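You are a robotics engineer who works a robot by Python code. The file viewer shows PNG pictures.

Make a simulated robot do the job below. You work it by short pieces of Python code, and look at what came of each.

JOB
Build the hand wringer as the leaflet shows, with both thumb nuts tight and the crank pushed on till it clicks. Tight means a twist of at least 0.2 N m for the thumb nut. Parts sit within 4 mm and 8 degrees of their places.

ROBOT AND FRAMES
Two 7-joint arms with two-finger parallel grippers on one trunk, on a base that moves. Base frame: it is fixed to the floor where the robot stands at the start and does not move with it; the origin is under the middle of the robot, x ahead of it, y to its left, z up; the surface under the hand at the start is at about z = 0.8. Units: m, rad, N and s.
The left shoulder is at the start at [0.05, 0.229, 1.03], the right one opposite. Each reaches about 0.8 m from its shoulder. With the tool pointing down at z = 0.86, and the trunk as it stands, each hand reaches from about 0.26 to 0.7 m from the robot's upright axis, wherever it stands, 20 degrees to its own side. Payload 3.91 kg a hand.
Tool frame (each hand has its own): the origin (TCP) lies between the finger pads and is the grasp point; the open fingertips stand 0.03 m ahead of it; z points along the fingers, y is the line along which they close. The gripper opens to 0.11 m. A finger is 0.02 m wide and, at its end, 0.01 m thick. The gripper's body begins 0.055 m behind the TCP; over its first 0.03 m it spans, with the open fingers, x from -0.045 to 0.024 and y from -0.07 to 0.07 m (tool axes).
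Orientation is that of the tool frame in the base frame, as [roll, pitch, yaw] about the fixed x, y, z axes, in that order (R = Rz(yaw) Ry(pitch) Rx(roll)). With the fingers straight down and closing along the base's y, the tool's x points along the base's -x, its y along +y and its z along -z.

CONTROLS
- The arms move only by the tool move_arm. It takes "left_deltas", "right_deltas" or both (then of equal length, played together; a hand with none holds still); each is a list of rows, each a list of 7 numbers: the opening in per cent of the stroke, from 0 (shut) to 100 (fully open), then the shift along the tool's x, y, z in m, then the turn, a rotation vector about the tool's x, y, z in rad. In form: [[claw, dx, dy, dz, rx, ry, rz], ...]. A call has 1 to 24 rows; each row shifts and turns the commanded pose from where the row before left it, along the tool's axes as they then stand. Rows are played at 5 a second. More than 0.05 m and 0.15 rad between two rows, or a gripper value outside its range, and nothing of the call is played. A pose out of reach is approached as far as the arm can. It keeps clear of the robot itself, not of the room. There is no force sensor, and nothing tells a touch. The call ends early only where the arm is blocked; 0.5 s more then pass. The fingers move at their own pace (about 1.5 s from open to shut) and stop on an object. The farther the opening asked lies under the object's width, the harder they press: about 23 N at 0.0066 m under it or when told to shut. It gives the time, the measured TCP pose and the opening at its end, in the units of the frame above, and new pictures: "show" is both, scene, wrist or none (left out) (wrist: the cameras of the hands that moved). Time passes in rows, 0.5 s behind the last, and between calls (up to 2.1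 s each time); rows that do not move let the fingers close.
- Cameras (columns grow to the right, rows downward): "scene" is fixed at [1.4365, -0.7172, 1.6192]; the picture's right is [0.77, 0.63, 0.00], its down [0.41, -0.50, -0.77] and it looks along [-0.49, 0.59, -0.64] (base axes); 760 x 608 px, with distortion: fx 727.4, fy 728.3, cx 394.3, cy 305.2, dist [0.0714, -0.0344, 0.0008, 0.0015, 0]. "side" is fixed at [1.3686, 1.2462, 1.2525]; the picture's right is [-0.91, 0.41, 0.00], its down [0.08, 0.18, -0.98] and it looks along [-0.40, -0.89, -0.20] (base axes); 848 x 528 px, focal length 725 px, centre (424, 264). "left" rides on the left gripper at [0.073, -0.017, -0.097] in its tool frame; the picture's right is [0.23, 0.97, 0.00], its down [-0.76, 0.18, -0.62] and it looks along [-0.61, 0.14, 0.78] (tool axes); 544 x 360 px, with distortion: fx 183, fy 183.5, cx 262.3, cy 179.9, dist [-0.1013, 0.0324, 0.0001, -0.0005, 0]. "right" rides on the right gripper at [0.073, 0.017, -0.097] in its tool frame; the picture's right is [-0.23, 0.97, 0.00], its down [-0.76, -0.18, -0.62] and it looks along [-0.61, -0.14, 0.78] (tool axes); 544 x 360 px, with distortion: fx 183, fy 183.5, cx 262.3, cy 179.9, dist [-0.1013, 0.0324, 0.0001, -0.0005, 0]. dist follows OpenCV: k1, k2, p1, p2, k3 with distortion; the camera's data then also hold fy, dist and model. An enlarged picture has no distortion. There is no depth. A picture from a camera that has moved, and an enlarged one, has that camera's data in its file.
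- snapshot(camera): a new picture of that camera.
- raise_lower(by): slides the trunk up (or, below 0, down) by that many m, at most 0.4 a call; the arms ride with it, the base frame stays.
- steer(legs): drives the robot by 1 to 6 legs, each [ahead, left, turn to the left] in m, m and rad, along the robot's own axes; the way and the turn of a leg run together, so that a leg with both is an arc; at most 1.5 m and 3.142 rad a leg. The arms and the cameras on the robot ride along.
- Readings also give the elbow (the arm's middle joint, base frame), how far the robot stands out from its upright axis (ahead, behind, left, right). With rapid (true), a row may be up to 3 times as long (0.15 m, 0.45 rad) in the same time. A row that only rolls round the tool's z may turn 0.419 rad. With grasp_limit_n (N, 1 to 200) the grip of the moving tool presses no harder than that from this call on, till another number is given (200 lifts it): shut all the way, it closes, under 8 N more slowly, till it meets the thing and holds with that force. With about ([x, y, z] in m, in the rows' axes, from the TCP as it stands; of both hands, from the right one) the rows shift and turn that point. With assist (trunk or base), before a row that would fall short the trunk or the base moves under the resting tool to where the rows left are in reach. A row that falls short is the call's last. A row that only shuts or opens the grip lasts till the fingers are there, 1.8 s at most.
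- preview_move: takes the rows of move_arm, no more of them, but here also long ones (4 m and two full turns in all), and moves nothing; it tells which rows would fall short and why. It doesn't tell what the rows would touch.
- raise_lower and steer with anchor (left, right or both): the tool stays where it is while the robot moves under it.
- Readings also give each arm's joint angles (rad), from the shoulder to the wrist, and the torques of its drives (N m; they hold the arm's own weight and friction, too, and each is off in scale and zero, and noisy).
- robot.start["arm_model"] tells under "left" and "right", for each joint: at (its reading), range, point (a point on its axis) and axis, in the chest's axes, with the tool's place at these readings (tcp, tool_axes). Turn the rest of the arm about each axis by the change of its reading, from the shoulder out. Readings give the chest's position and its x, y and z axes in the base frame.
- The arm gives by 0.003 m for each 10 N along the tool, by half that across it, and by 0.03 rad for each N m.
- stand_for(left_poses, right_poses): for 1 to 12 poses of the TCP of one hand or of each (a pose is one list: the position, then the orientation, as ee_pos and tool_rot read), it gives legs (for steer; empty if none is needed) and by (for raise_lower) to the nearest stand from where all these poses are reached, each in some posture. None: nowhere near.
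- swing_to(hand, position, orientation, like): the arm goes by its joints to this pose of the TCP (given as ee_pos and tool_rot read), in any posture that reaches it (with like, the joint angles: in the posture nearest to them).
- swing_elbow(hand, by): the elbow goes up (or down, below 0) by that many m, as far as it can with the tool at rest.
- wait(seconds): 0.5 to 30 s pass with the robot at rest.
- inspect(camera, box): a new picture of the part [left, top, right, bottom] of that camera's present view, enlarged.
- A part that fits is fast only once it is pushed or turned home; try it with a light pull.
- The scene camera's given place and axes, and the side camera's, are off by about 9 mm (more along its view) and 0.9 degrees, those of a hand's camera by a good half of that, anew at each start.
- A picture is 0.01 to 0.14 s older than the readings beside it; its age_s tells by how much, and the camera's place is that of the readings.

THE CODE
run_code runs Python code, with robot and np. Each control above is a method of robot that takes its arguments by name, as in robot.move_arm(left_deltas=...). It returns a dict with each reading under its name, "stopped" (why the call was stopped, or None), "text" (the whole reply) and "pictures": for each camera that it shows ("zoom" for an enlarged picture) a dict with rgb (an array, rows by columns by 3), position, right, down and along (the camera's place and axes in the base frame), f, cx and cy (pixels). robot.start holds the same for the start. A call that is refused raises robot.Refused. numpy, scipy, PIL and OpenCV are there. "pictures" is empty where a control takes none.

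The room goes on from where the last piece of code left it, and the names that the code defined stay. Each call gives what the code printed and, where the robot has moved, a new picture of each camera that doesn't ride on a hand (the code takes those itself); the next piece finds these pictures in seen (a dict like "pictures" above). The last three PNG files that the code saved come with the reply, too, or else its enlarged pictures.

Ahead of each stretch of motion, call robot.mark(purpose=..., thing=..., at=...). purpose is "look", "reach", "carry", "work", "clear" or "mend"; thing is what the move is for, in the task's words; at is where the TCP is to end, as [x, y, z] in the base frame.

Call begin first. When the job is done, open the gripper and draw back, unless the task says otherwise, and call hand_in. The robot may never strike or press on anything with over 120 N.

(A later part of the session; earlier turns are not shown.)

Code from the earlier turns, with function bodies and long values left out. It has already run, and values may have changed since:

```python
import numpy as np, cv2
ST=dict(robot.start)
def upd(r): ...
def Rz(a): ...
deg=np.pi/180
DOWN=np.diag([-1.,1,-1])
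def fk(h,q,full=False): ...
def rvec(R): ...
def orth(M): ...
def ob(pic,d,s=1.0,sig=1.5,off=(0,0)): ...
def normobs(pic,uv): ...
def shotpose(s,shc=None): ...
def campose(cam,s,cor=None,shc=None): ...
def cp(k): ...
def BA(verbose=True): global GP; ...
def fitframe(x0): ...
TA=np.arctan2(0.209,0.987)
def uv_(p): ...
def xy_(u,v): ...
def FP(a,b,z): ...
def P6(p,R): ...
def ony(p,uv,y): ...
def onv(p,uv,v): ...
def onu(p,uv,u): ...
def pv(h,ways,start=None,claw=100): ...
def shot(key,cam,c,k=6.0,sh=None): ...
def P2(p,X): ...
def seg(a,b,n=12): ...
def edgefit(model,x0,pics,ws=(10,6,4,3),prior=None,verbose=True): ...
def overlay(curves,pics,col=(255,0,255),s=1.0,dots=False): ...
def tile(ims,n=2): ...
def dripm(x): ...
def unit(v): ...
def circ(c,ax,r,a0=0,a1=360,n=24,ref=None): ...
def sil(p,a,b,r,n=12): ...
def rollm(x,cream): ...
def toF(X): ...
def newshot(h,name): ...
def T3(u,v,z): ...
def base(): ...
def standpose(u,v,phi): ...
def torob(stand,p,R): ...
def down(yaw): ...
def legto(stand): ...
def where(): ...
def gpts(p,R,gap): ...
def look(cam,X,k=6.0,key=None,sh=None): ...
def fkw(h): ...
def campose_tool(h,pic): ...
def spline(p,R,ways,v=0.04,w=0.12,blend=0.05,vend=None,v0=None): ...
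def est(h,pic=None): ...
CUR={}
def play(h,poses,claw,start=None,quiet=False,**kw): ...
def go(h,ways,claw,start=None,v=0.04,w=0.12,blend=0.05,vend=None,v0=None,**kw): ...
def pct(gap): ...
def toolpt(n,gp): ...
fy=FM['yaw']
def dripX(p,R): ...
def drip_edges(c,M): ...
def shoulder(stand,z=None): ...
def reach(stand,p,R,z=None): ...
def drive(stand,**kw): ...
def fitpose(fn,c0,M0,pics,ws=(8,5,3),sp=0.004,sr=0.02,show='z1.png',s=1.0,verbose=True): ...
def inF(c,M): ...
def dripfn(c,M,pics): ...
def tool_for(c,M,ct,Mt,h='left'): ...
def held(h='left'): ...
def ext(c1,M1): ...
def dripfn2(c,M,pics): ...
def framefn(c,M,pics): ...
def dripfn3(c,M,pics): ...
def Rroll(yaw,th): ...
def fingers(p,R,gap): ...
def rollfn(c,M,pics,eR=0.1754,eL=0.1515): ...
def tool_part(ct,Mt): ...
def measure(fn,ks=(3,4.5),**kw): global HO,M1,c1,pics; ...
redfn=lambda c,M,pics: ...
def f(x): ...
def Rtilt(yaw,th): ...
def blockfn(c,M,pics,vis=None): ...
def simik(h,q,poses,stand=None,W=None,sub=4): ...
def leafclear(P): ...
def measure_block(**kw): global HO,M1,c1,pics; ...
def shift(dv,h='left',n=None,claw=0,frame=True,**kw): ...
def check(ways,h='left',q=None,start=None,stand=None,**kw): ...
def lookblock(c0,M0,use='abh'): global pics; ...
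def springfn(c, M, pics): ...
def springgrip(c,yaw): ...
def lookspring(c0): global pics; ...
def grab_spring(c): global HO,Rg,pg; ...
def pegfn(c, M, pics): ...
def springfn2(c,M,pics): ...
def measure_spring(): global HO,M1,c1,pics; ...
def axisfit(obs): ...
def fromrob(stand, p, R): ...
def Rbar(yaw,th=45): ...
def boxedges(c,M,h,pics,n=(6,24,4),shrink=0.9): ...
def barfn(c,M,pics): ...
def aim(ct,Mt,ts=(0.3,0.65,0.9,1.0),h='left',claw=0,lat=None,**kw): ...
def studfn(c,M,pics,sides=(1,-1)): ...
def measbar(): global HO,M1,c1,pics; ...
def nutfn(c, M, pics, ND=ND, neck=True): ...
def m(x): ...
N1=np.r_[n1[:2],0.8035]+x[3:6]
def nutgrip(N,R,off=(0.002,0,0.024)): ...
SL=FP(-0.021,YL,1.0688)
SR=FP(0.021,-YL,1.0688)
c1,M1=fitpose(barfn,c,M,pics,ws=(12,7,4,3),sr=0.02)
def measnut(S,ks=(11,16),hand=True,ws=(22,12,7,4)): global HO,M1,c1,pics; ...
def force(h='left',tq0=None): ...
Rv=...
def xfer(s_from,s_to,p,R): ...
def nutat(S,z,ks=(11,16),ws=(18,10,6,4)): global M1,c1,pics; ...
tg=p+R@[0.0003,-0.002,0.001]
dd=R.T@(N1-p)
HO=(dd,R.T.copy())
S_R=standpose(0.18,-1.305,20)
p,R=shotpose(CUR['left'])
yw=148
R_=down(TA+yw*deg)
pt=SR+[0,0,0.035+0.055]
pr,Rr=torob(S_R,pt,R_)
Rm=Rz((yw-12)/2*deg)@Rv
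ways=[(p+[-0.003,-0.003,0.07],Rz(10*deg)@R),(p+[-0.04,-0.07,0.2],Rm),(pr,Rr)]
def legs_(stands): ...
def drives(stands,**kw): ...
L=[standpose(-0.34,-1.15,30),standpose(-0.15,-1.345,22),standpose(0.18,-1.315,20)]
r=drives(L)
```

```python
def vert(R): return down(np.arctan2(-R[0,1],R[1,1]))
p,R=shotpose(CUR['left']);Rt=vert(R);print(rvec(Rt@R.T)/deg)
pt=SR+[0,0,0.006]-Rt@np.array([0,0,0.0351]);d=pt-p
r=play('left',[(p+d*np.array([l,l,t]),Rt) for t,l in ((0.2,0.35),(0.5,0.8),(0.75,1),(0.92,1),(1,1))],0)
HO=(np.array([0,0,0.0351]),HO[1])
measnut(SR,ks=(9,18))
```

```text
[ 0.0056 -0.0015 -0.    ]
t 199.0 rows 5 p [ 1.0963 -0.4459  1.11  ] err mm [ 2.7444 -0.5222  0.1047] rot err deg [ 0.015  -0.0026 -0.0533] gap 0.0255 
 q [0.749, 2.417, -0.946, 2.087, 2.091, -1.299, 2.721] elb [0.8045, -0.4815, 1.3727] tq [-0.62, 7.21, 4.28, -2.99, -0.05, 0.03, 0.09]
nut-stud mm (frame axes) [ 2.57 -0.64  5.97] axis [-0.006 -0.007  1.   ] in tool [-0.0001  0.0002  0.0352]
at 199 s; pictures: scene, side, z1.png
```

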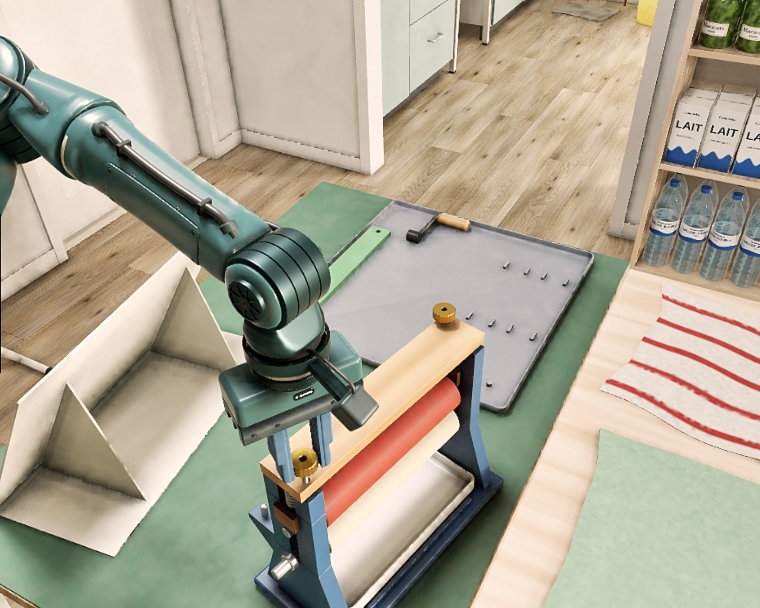

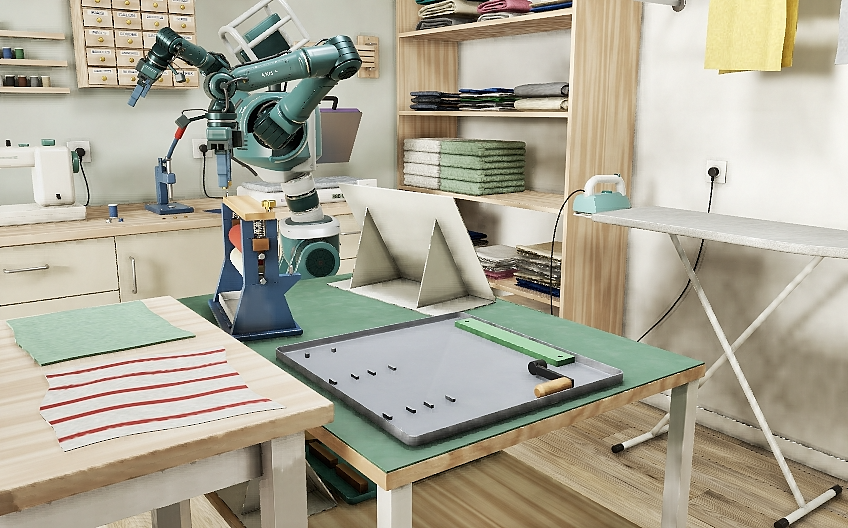

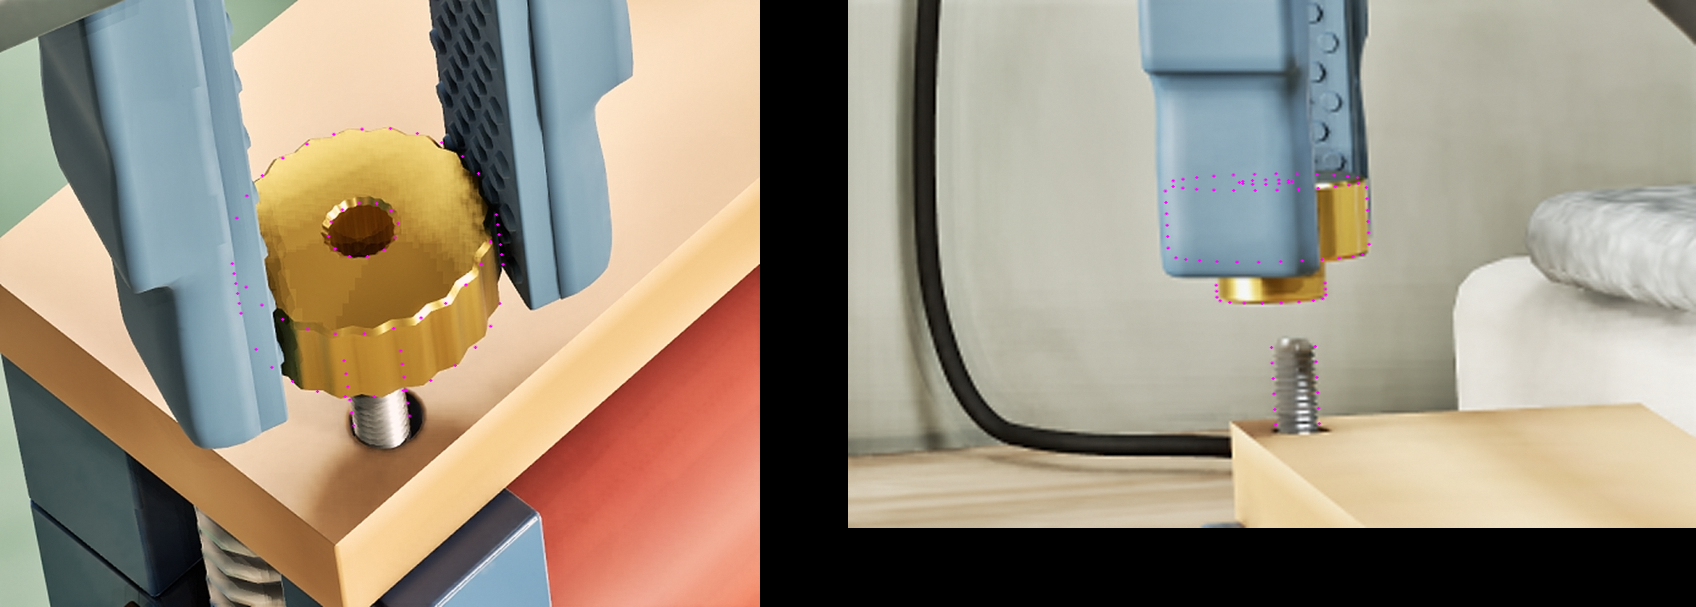

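```python
r=shift([[-0.0016,0.0003,-0.0015],[-0.0025,0.0004,-0.0035],[-0.0025,0.0004,-0.005]])
TQ0=np.array(ST['left_joint torques'])
measnut(SR,ks=(9,18))
```

```text
t 199.9 rows 3 p [ 1.0927 -0.4447  1.1046] err mm [-1.1093  0.7266 -0.451 ] rot err deg [ 0.0041 -0.0014  0.0433] gap 0.0255 
 q [0.756, 2.423, -0.97, 2.098, 2.08, -1.285, 2.716] elb [0.8042, -0.482, 1.3718] tq [0.13, 6.9, 4.28, -3.26, -0.01, 0.06, 0.04]
nut-stud mm (frame axes) [-0.93  0.13  0.76] axis [-0.008 -0.007  1.   ] in tool [0.0001 0.0005 0.035 ]
at 200 s; pictures: scene, side, z1.png
```

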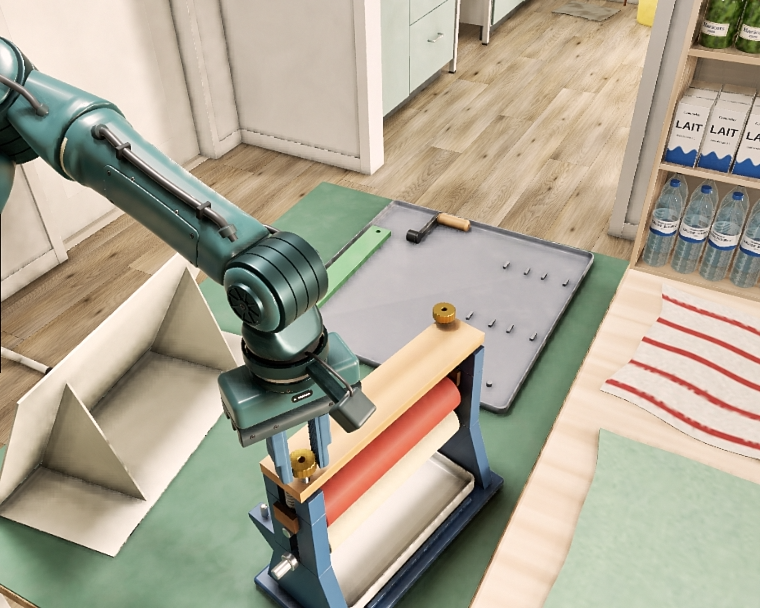

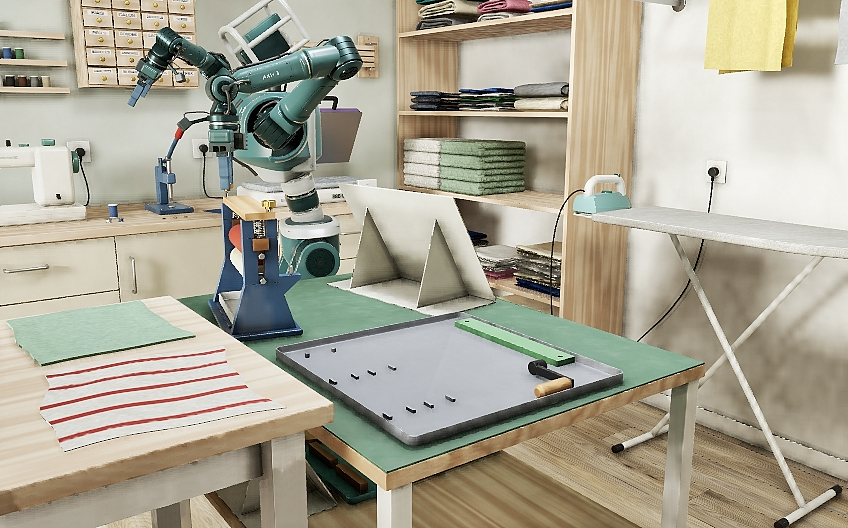

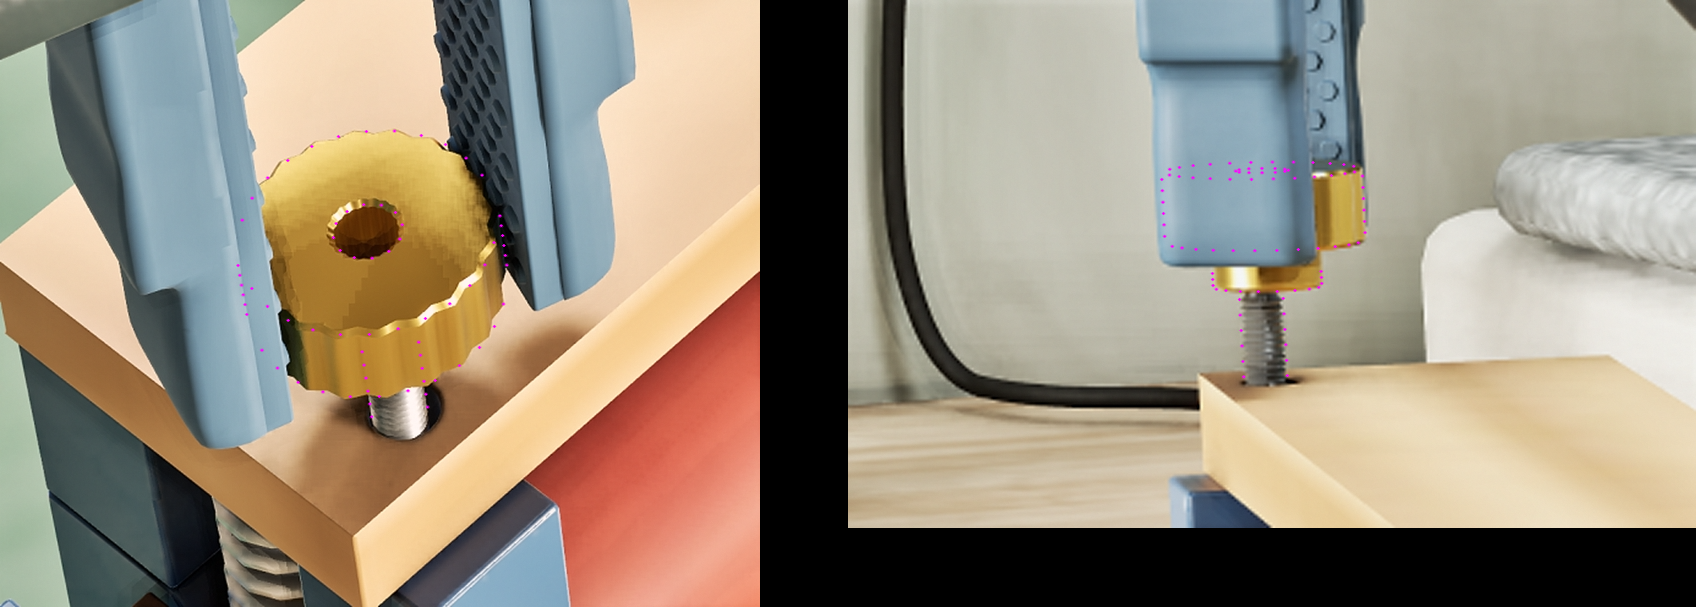

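```python
r=shift([[0.0006,-0.0001,-0.001],[0.0006,-0.0001,-0.0035]])
measnut(SR,ks=(9,18));print('F',force('left',TQ0))
d=Rz(-fy)@(c1-SR)
if d[2]<-0.0018:
    rest=-0.0088-d[2]-0.001
    r=shift([[-d[0]*0.7,-d[1]*0.7,rest*t] for t in(0.4,0.8,1.0)])
    measnut(SR,ks=(9,18));print('F',force('left',TQ0))
print(ST["left joints allow a turn about the tool's z of"])
```

```text
t 200.9 rows 2 p [ 1.0925 -0.4448  1.1014] err mm [-0.8003  0.0804  0.3568] rot err deg [-0.0732 -0.1125  0.0167] gap 0.0255 
 q [0.756, 2.419, -0.976, 2.1, 2.077, -1.276, 2.717] elb [0.8018, -0.4823, 1.3708] tq [-0.36, 7.0, 4.41, -2.78, -0.03, -0.21, 0.09]
nut-stud mm (frame axes) [-0.45  0.22 -1.89] axis [-0.002 -0.001  1.   ] in tool [0.0006 0.0002 0.0345]
F [ 1.2152  0.999  -0.2752]
t 201.6 rows 3 p [ 1.0943 -0.4446  1.0952] err mm [1.4669 0.3684 1.6636] rot err deg [-0.0162  0.1277 -0.0208] gap 0.0255 
 q [0.752, 2.409, -0.993, 2.101, 2.065, -1.26, 2.719] elb [0.808, -0.4799, 1.3677] tq [-1.73, 5.81, 3.27, -3.36, -0.47, 0.0, 0.09]
nut-stud mm (frame axes) [ 0.24  0.15 -8.67] axis [-0.005  0.005  1.   ] in tool [-0.0002  0.0008  0.035 ]
F [-0.7334 -2.6531  6.5655]
[5.76, -0.349]
at 202 s; pictures: scene, side, z1.png
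```

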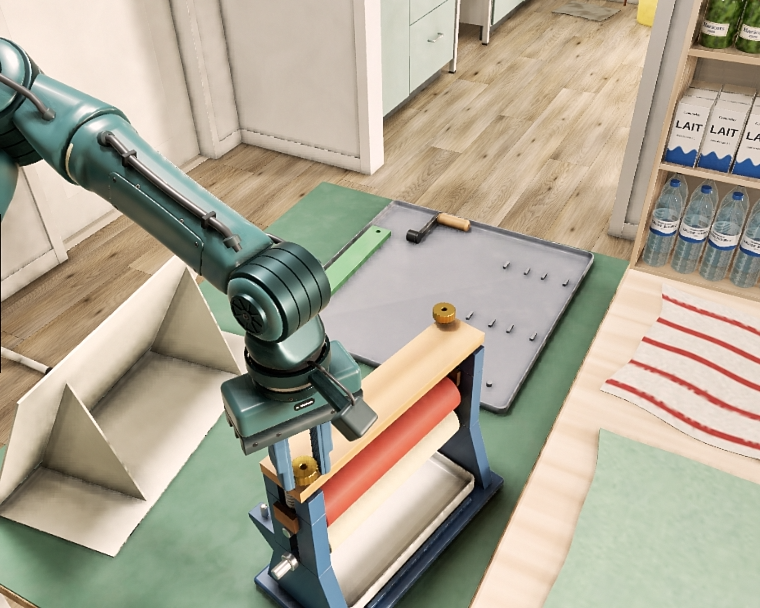

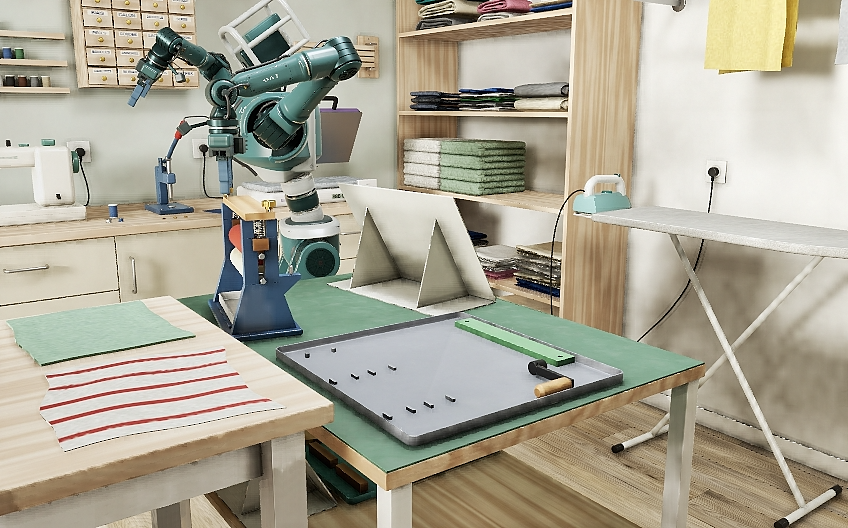

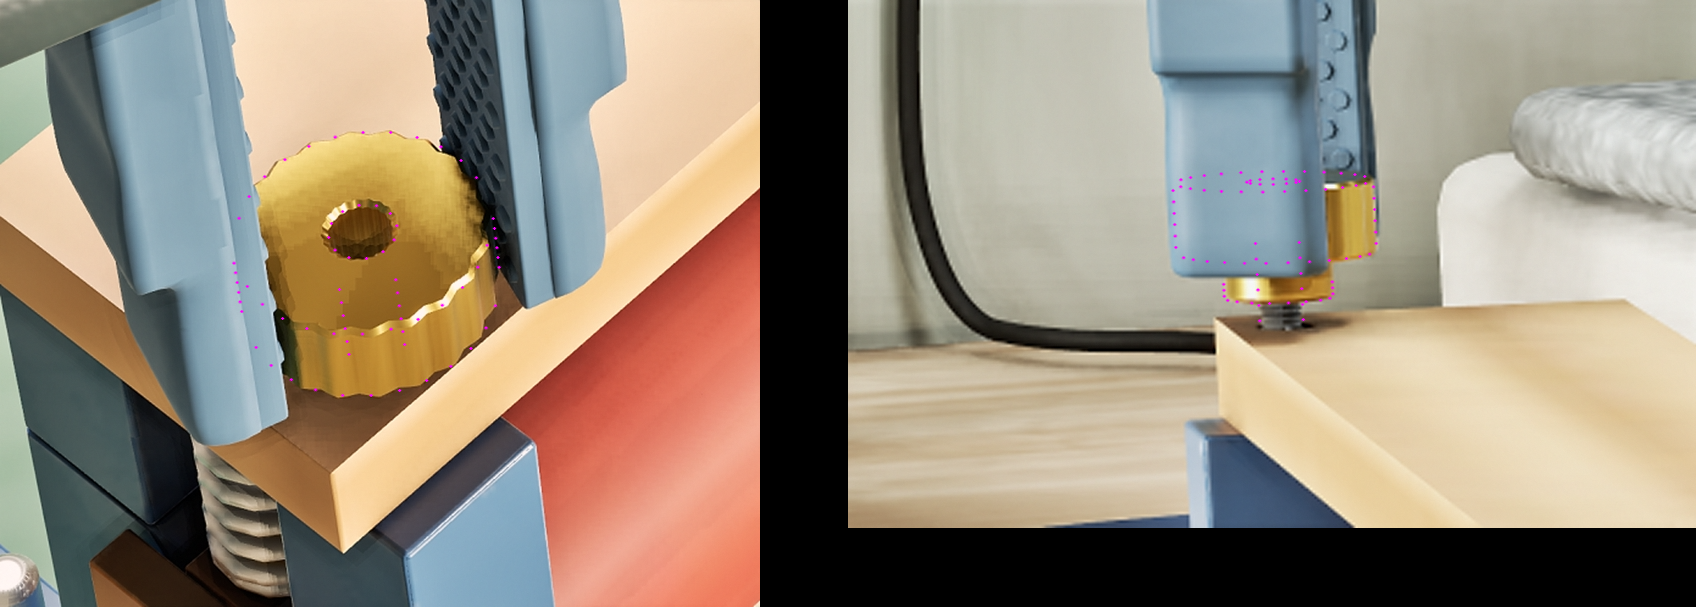

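```python
def roll(a,claw,pre=None,mx=0.415,quiet=False):
    n=int(np.ceil(abs(a)/mx));rows=(pre or [])+[[claw,0,0,0,0,0,a/n]]*n
    r=upd(robot.move_arm(left_deltas=rows,show='none'))
    if r['stopped']: print('STOPPED',r['stopped'])
    p,R=est('left')
    if not quiet: print(f"t {r['clock']} p",p,'gap',r['left_finger_gap'],'q',r['left_joint angles'],'tq',r['left_joint torques'],r["left joints allow a turn about the tool's z of"])
    return r
p,R=shotpose(CUR['left'])
robot.mark(purpose='work',thing='thumb nut',at=list(map(float,(p-[0,0,0.004]).round(3))))
r=roll(5.39,0)
measnut(SR,ks=(9,18));print('F',force('left',TQ0))
```

```text
t 204.8 p [ 1.0932 -0.4447  1.0936] gap 0.0255 q [1.396, 2.182, -1.199, 2.107, 1.777, -1.712, -2.505] tq [-0.54, 2.4, 5.21, -1.79, -0.68, 0.15, -0.01] [0.524, -5.76]
nut-stud mm (frame axes) [ 0.22  0.   -9.55] axis [-0.005  0.     1.   ] in tool [0.0002 0.0008 0.0344]
F [-8.5199  4.6191  3.1711]
at 205 s; pictures: scene, side, z1.png
```

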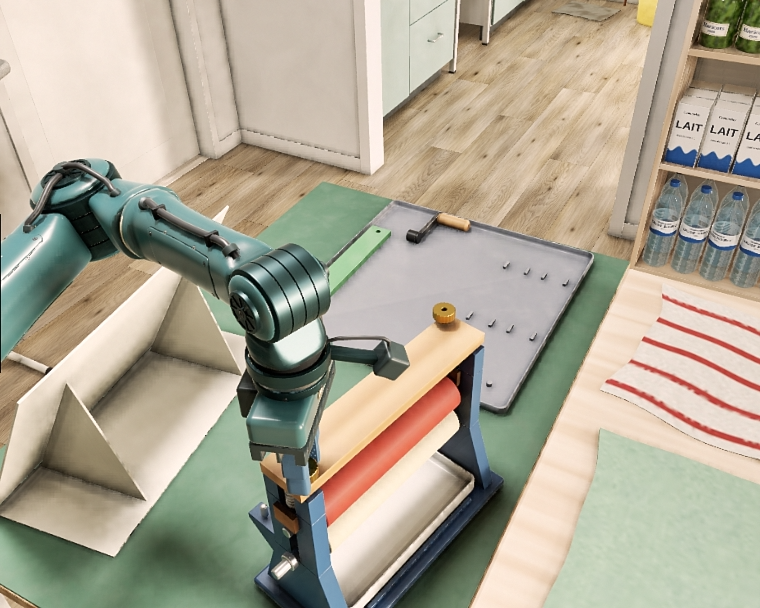

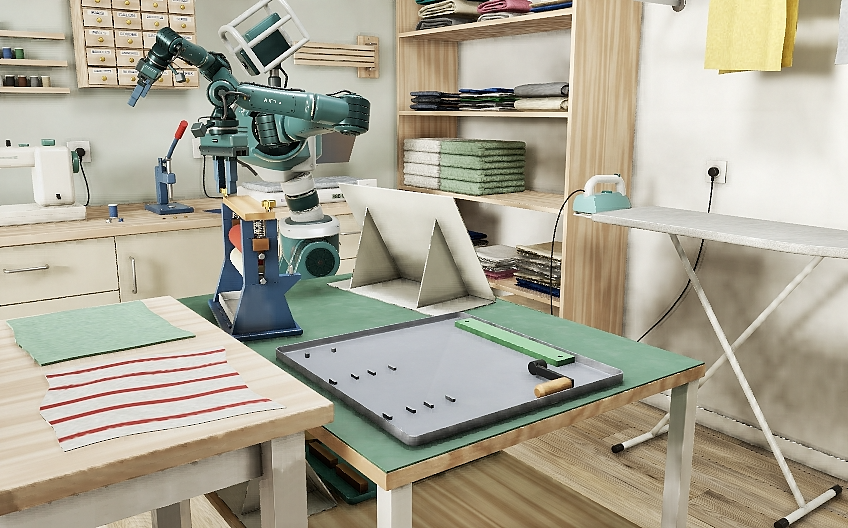

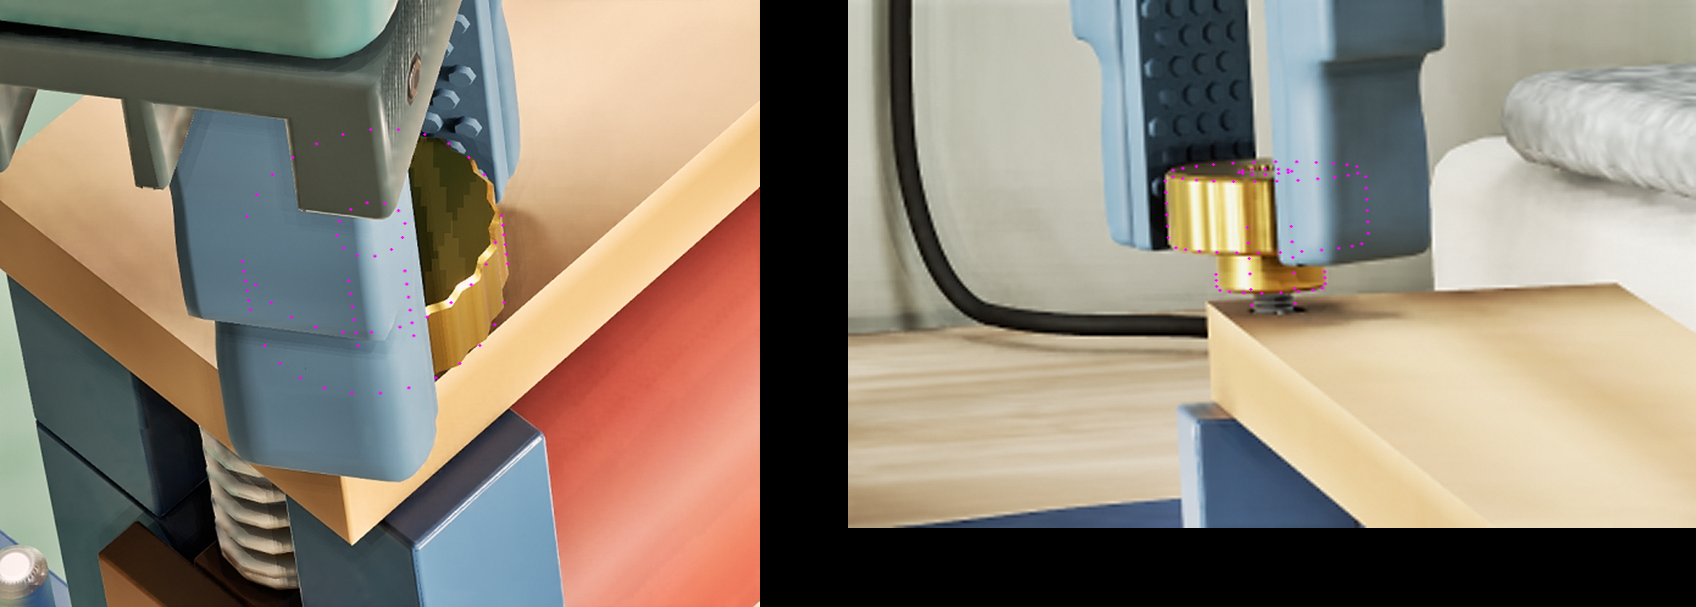

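```python
def armclear(h='left'):
    c,th=base();x,X,P,Ax=fk(h,np.array(ST[h+'_joint angles']),True);P=P@Rz(th).T+c
    return leafclear(P),P[3].round(3)
print(armclear(),ST['left_elbow'],ST['chest position'])
p,R=shotpose(CUR['left']);q=ST['left_joint angles']
for cyc in range(3):
    o=simik('left',q,[(p,R@Rz(-a)) for a in np.linspace(0,5.5,60)]);q=o[-1][0];print('back',q.round(2),min(leafclear(a[1]) for a in o),o[-1][1][3].round(3))
    o=simik('left',q,[(p,R@Rz(-a)) for a in np.linspace(5.5,0,60)]);q=o[-1][0];print('fwd',q.round(2),min(leafclear(a[1]) for a in o),o[-1][1][3].round(3))
print(robot.preview_move(left_deltas=[[33,0,0,0,0,0,-0.4]]*14)['text'])
```

```text
(0.113, array([ 0.796, -0.434,  1.238])) [0.7974, -0.4309, 1.238] [0.8309, -0.9381, 1.2022]
back [ 0.77  2.4  -1.01  2.1   2.05 -1.26  2.83] 0.113 [ 0.805 -0.478  1.365]
fwd [ 1.4   2.18 -1.2   2.1   1.77 -1.71 -2.51] 0.113 [ 0.796 -0.434  1.237]
back [ 0.78  2.39 -1.01  2.1   2.04 -1.27  2.84] 0.113 [ 0.805 -0.477  1.363]
fwd [ 1.4   2.18 -1.21  2.1   1.77 -1.71 -2.51] 0.112 [ 0.796 -0.434  1.236]
back [ 0.79  2.39 -1.01  2.1   2.04 -1.28  2.84] 0.112 [ 0.804 -0.476  1.361]
fwd [ 1.41  2.18 -1.21  2.1   1.77 -1.72 -2.51] 0.112 [ 0.796 -0.434  1.236]
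every row is in reach
at 205 s; pictures: scene, side
```

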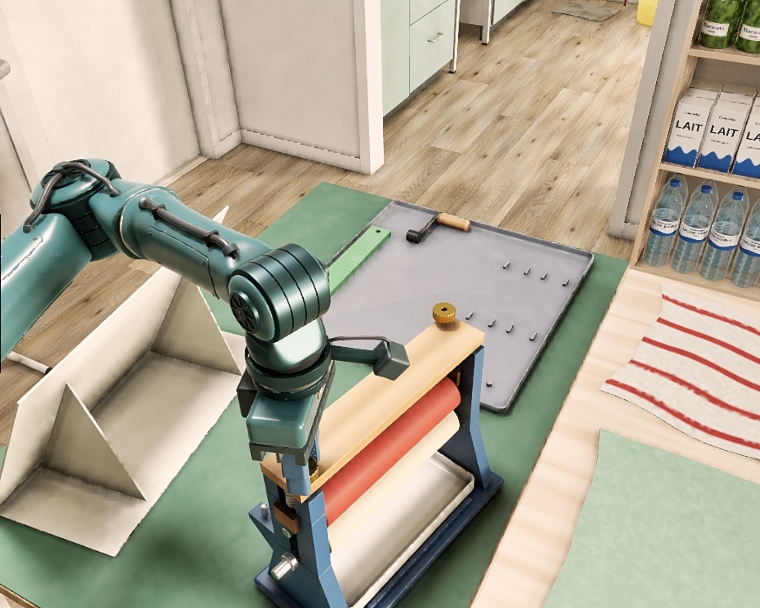

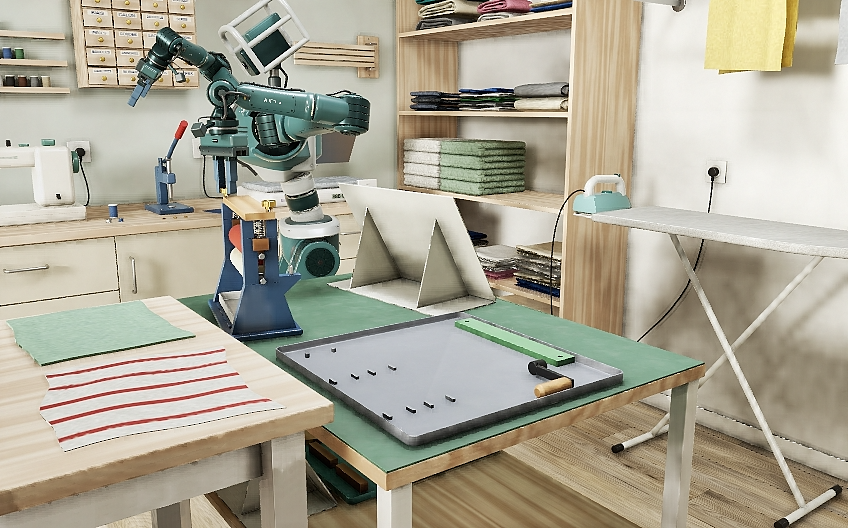

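```python
OPEN=pct(0.040)
def regrip(S,zn,back,fwd,quiet=False):
    """open, wind back, centre on the nut (underside at S+zn), close, turn"""
    roll(-back,OPEN,pre=[[OPEN,0,0,0,0,0,0]],quiet=quiet)
    p,R=shotpose(CUR['left']);tg=S+[0,0,zn+0.0345];d=R.T@(tg-p);w=rvec(R.T@vert(R));print(' off in tool mm',(d*1e3).round(1),'tilt',(w/deg).round(2))
    pre=[]
    if np.abs(d[:2]).max()>0.0009 or abs(d[2])>0.0007: pre.append([OPEN,*(d*[0.7,0.7,0.9]),w[0]*0.7,w[1]*0.7,0])
    pre.append([0,0,0,0,0,0,0])
    pre=[[float(a) for a in row] for row in pre]
    return roll(fwd,0,pre=pre,quiet=quiet)
r=regrip(SR,-0.0098,5.5,5.6)
HO=(np.array([0,0,0.0345]),HO[1]);measnut(SR,ks=(9,18));print(armclear())
```

```text
t 208.5 p [ 1.0924 -0.4448  1.0929] gap 0.0397 q [0.735, 2.419, -0.995, 2.11, 2.068, -1.237, 2.833] tq [-0.58, 7.71, 4.4, -2.56, -0.09, 0.06, 0.08] [5.934, -0.349]
 off in tool mm [ 1.3  0.3 -0.6] tilt [-0.18 -0.02 -0.  ]
t 212.4 p [ 1.0935 -0.4446  1.0932] gap 0.0256 q [1.391, 2.176, -1.189, 2.103, 1.782, -1.723, -2.601] tq [0.01, 1.2, 6.01, -1.28, 0.44, 0.41, 0.02] [0.349, -5.934]
nut-stud mm (frame axes) [  0.21  -0.1  -10.28] axis [-0.005  0.009  1.   ] in tool [0.0001 0.0009 0.0347]
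(0.111, array([ 0.797, -0.431,  1.235]))
at 212 s; pictures: scene, side, z1.png
```

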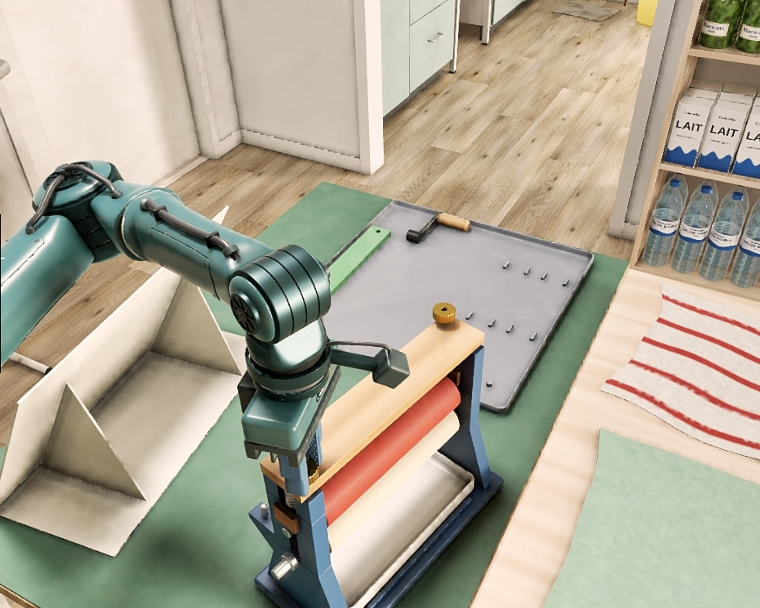

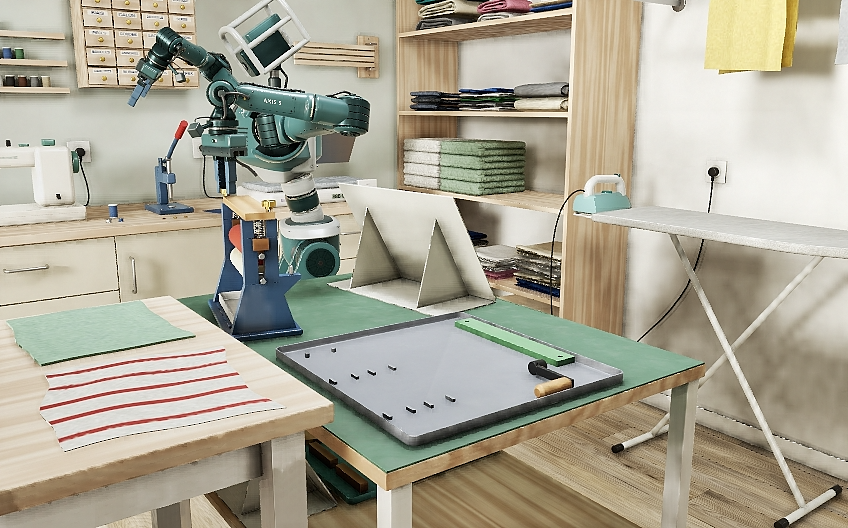

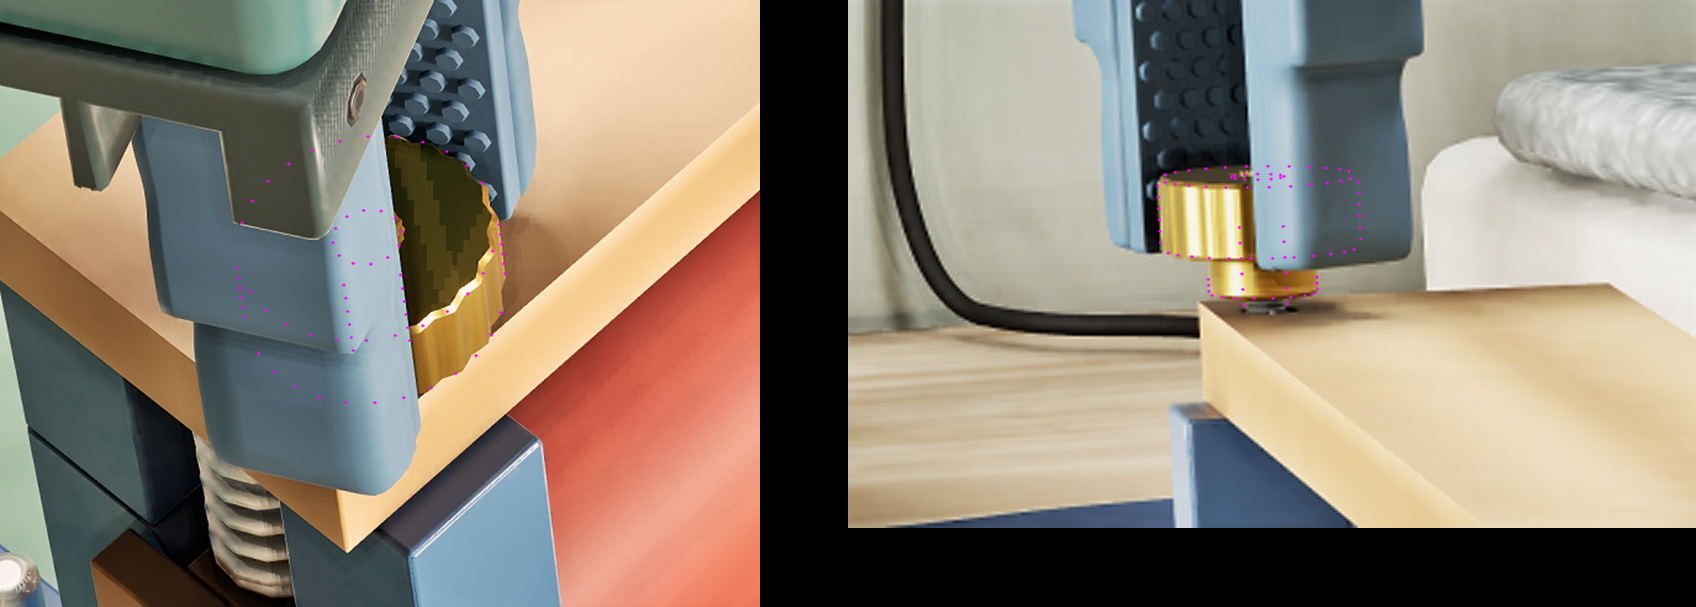

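```python
r=regrip(SR,-0.0108,5.6,5.6)
HO=(np.array([0,0,0.0345]),HO[1]);measnut(SR,ks=(9,18));print(armclear())
```

```text
t 216.2 p [ 1.094  -0.4447  1.0928] gap 0.0397 q [0.745, 2.403, -0.988, 2.1, 2.063, -1.262, 2.841] tq [-1.02, 7.75, 4.93, -2.77, 0.04, -0.05, 0.08] [5.934, -0.349]
 off in tool mm [-0.3  0.8  0.3] tilt [ 0.09  0.22 -0.  ]
t 220.5 p [ 1.0943 -0.4449  1.093 ] gap 0.0256 q [1.403, 2.173, -1.201, 2.105, 1.772, -1.723, -2.594] tq [-0.3, 0.72, 7.75, -1.6, 0.34, 0.36, 0.12] [0.349, -5.934]
nut-stud mm (frame axes) [  0.02  -0.04 -11.01] axis [0.009 0.011 1.   ] in tool [-0.0008  0.0002  0.0353]
(0.112, array([ 0.799, -0.43 ,  1.235]))
at 221 s; pictures: scene, side, z1.png
```

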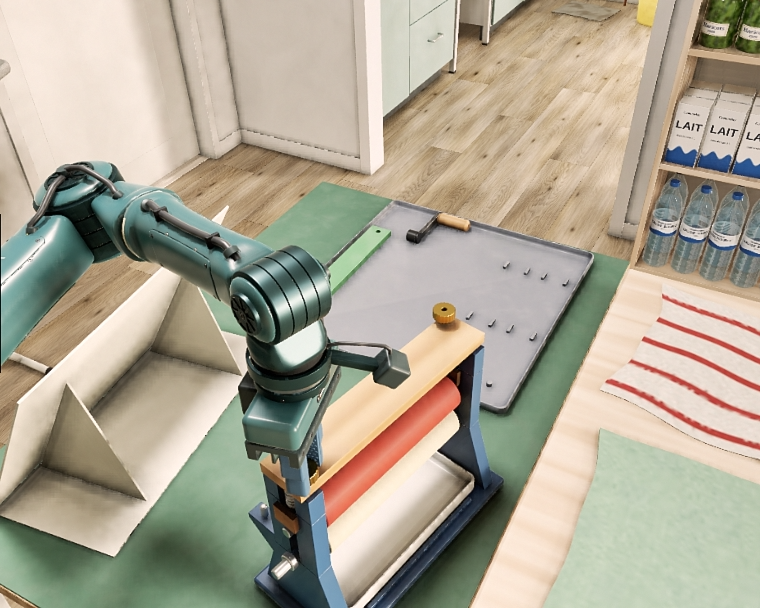

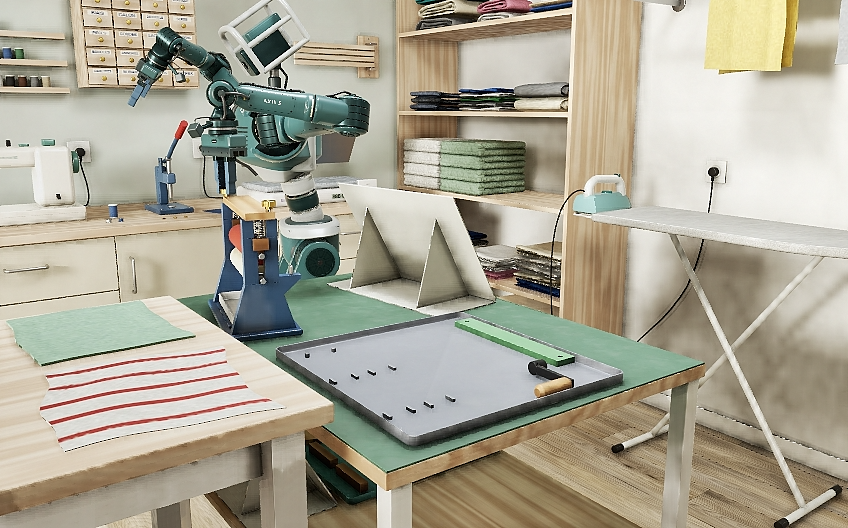

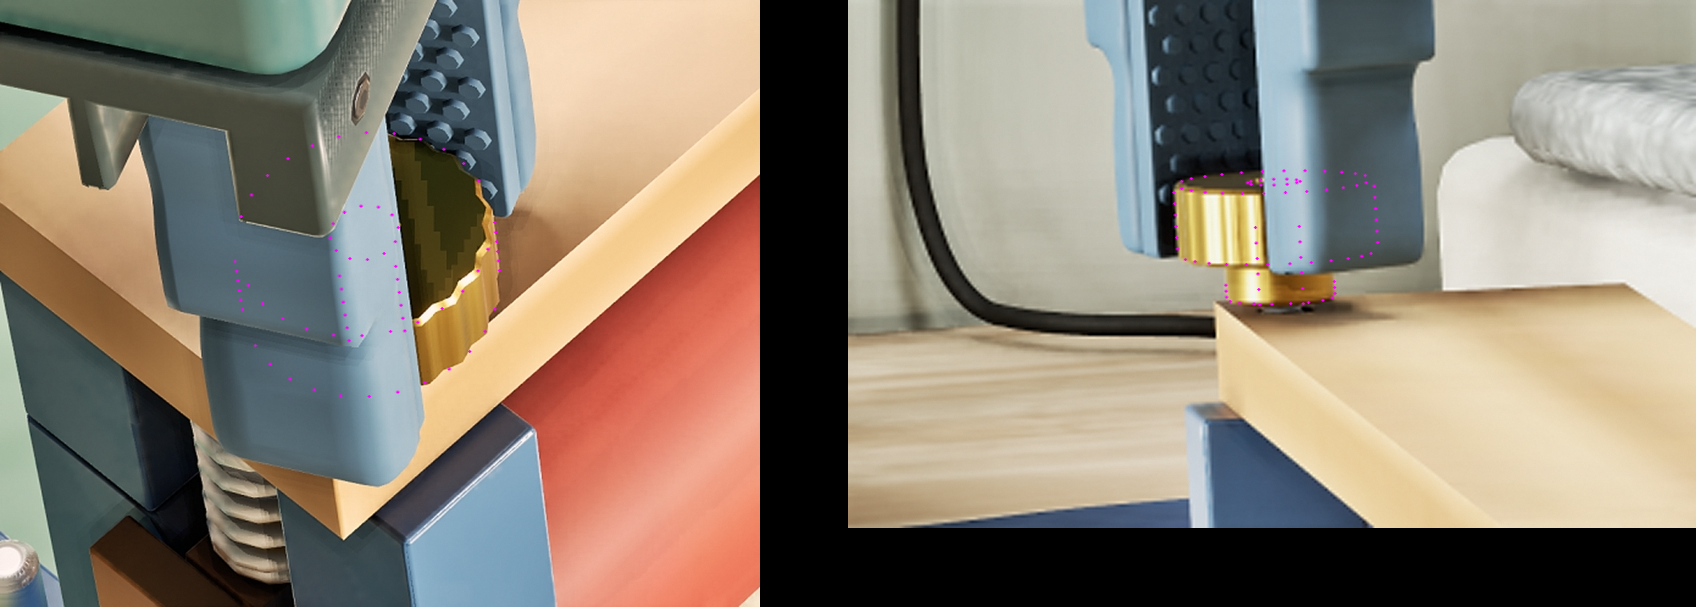

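```python
r=regrip(SR,-0.0116,5.6,5.6)
HO=(np.array([0,0,0.0345]),HO[1]);measnut(SR,ks=(9,18));print(armclear())
def tq7(n=6):
    v=[]
    for i in range(n):
        r=robot.snapshot(camera='left')
        if 'left_joint torques' in r: v.append(r['left_joint torques'][6])
    return v
print(tq7())
```

```text
t 224.8 p [ 1.0932 -0.4441  1.0937] gap 0.0407 q [0.761, 2.4, -1.0, 2.101, 2.056, -1.264, 2.838] tq [-0.07, 7.89, 4.45, -2.75, 0.01, 0.04, 0.03] [5.934, -0.349]
 off in tool mm [0.7 1.1 2. ] tilt [ 0.21  0.02 -0.  ]
t 228.7 p [ 1.094  -0.4456  1.0914] gap 0.0258 q [1.396, 2.18, -1.196, 2.112, 1.772, -1.714, -2.601] tq [-0.52, 0.84, 5.04, -0.4, 0.57, 0.04, 0.02] [0.349, -5.934]
nut-stud mm (frame axes) [  0.07  -0.21 -11.95] axis [0.004 0.013 1.   ] in tool [-0.0005 -0.      0.0346]
(0.111, array([ 0.798, -0.432,  1.234]))
[]
at 229 s; pictures: scene, side, z1.png
```

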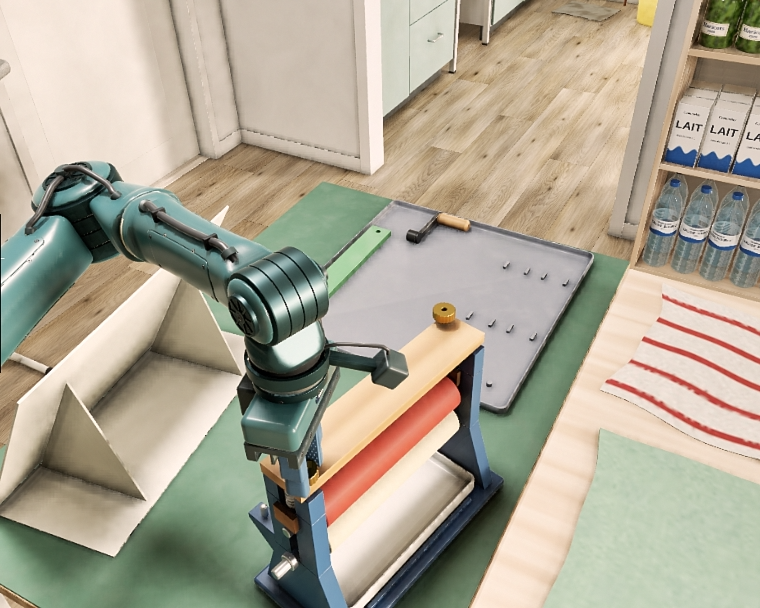

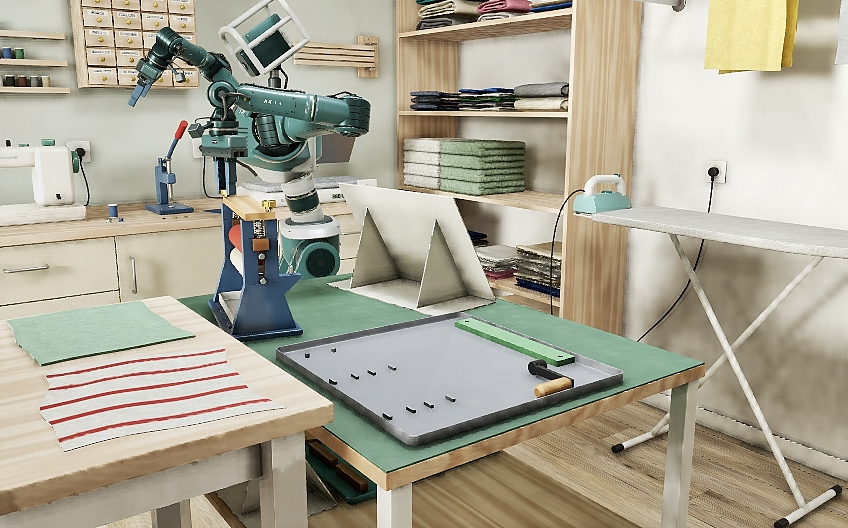

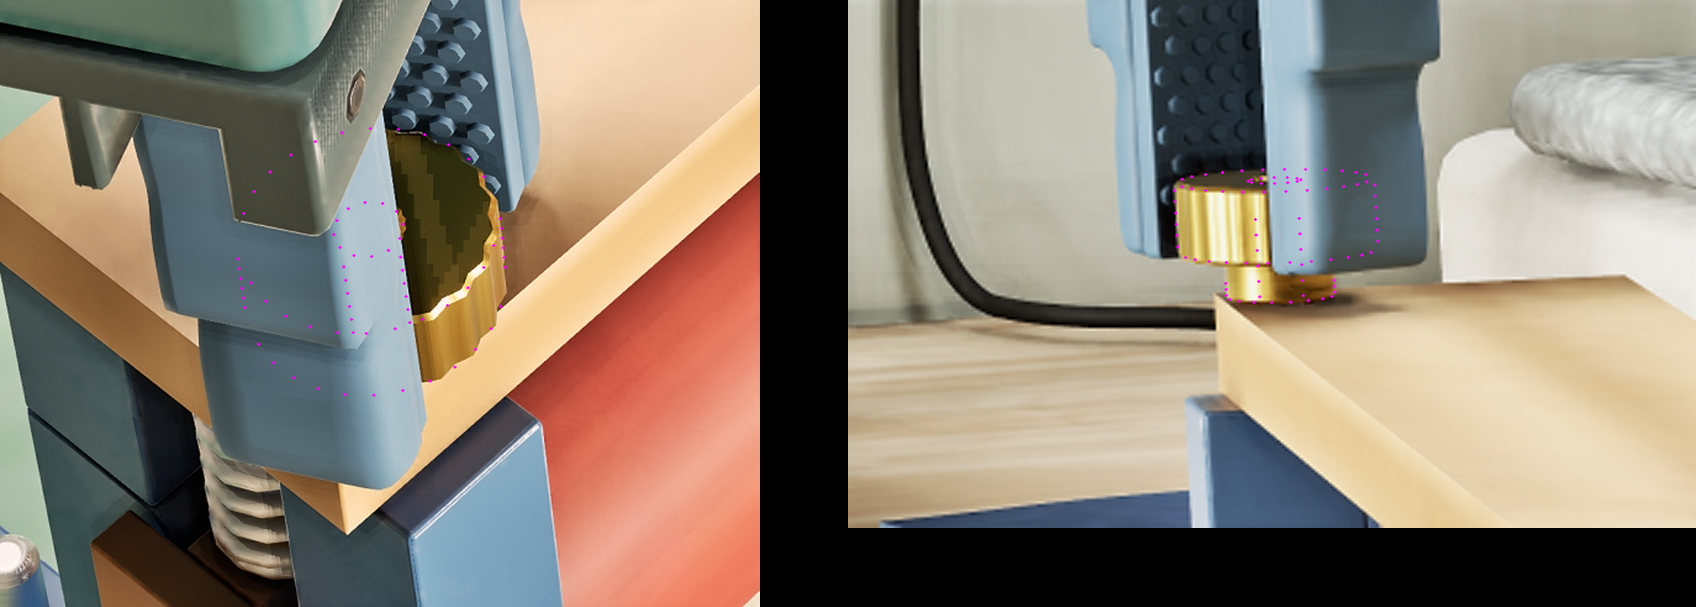

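```python
r=regrip(SR,-0.0127,5.6,2.4)
tot=2.4;LOG=[(tot,r['left_joint torques'][6])]
while tot<5.3 and r['left_joint torques'][6]>-0.12:
    r=roll(0.4,0,quiet=True);tot+=0.4;LOG.append((round(tot,2),r['left_joint torques'][6]))
print(LOG)
HO=(np.array([0,0,0.0345]),HO[1]);measnut(SR,ks=(9,18));print(ST['left_joint angles'],ST['left_finger_gap'])
```

```text
t 232.3 p [ 1.0939 -0.447   1.0922] gap 0.0402 q [0.768, 2.395, -0.998, 2.112, 2.047, -1.267, 2.854] tq [0.19, 7.34, 4.53, -2.56, 0.04, 0.01, 0.09] [5.934, -0.349]
 off in tool mm [-0.7 -1.5  1.6] tilt [ 0.15  0.12 -0.  ]
t 234.5 p [ 1.0925 -0.445   1.0901] gap 0.0265 q [1.107, 2.262, -1.087, 2.11, 1.878, -1.52, 0.55] tq [-1.18, 3.87, 5.48, -2.65, -0.18, 0.37, 0.05] [3.491, -2.618]
[(2.4, 0.05), (2.8, 0.0), (3.2, 0.08), (3.6, -0.25)]
nut-stud mm (frame axes) [ -0.04   0.01 -12.73] axis [0.01  0.021 1.   ] in tool [ 0.0002 -0.0002  0.0345]
[1.232, 2.222, -1.141, 2.11, 1.827, -1.595, -0.623] 0.0255
at 237 s; pictures: scene, side, z1.png
```

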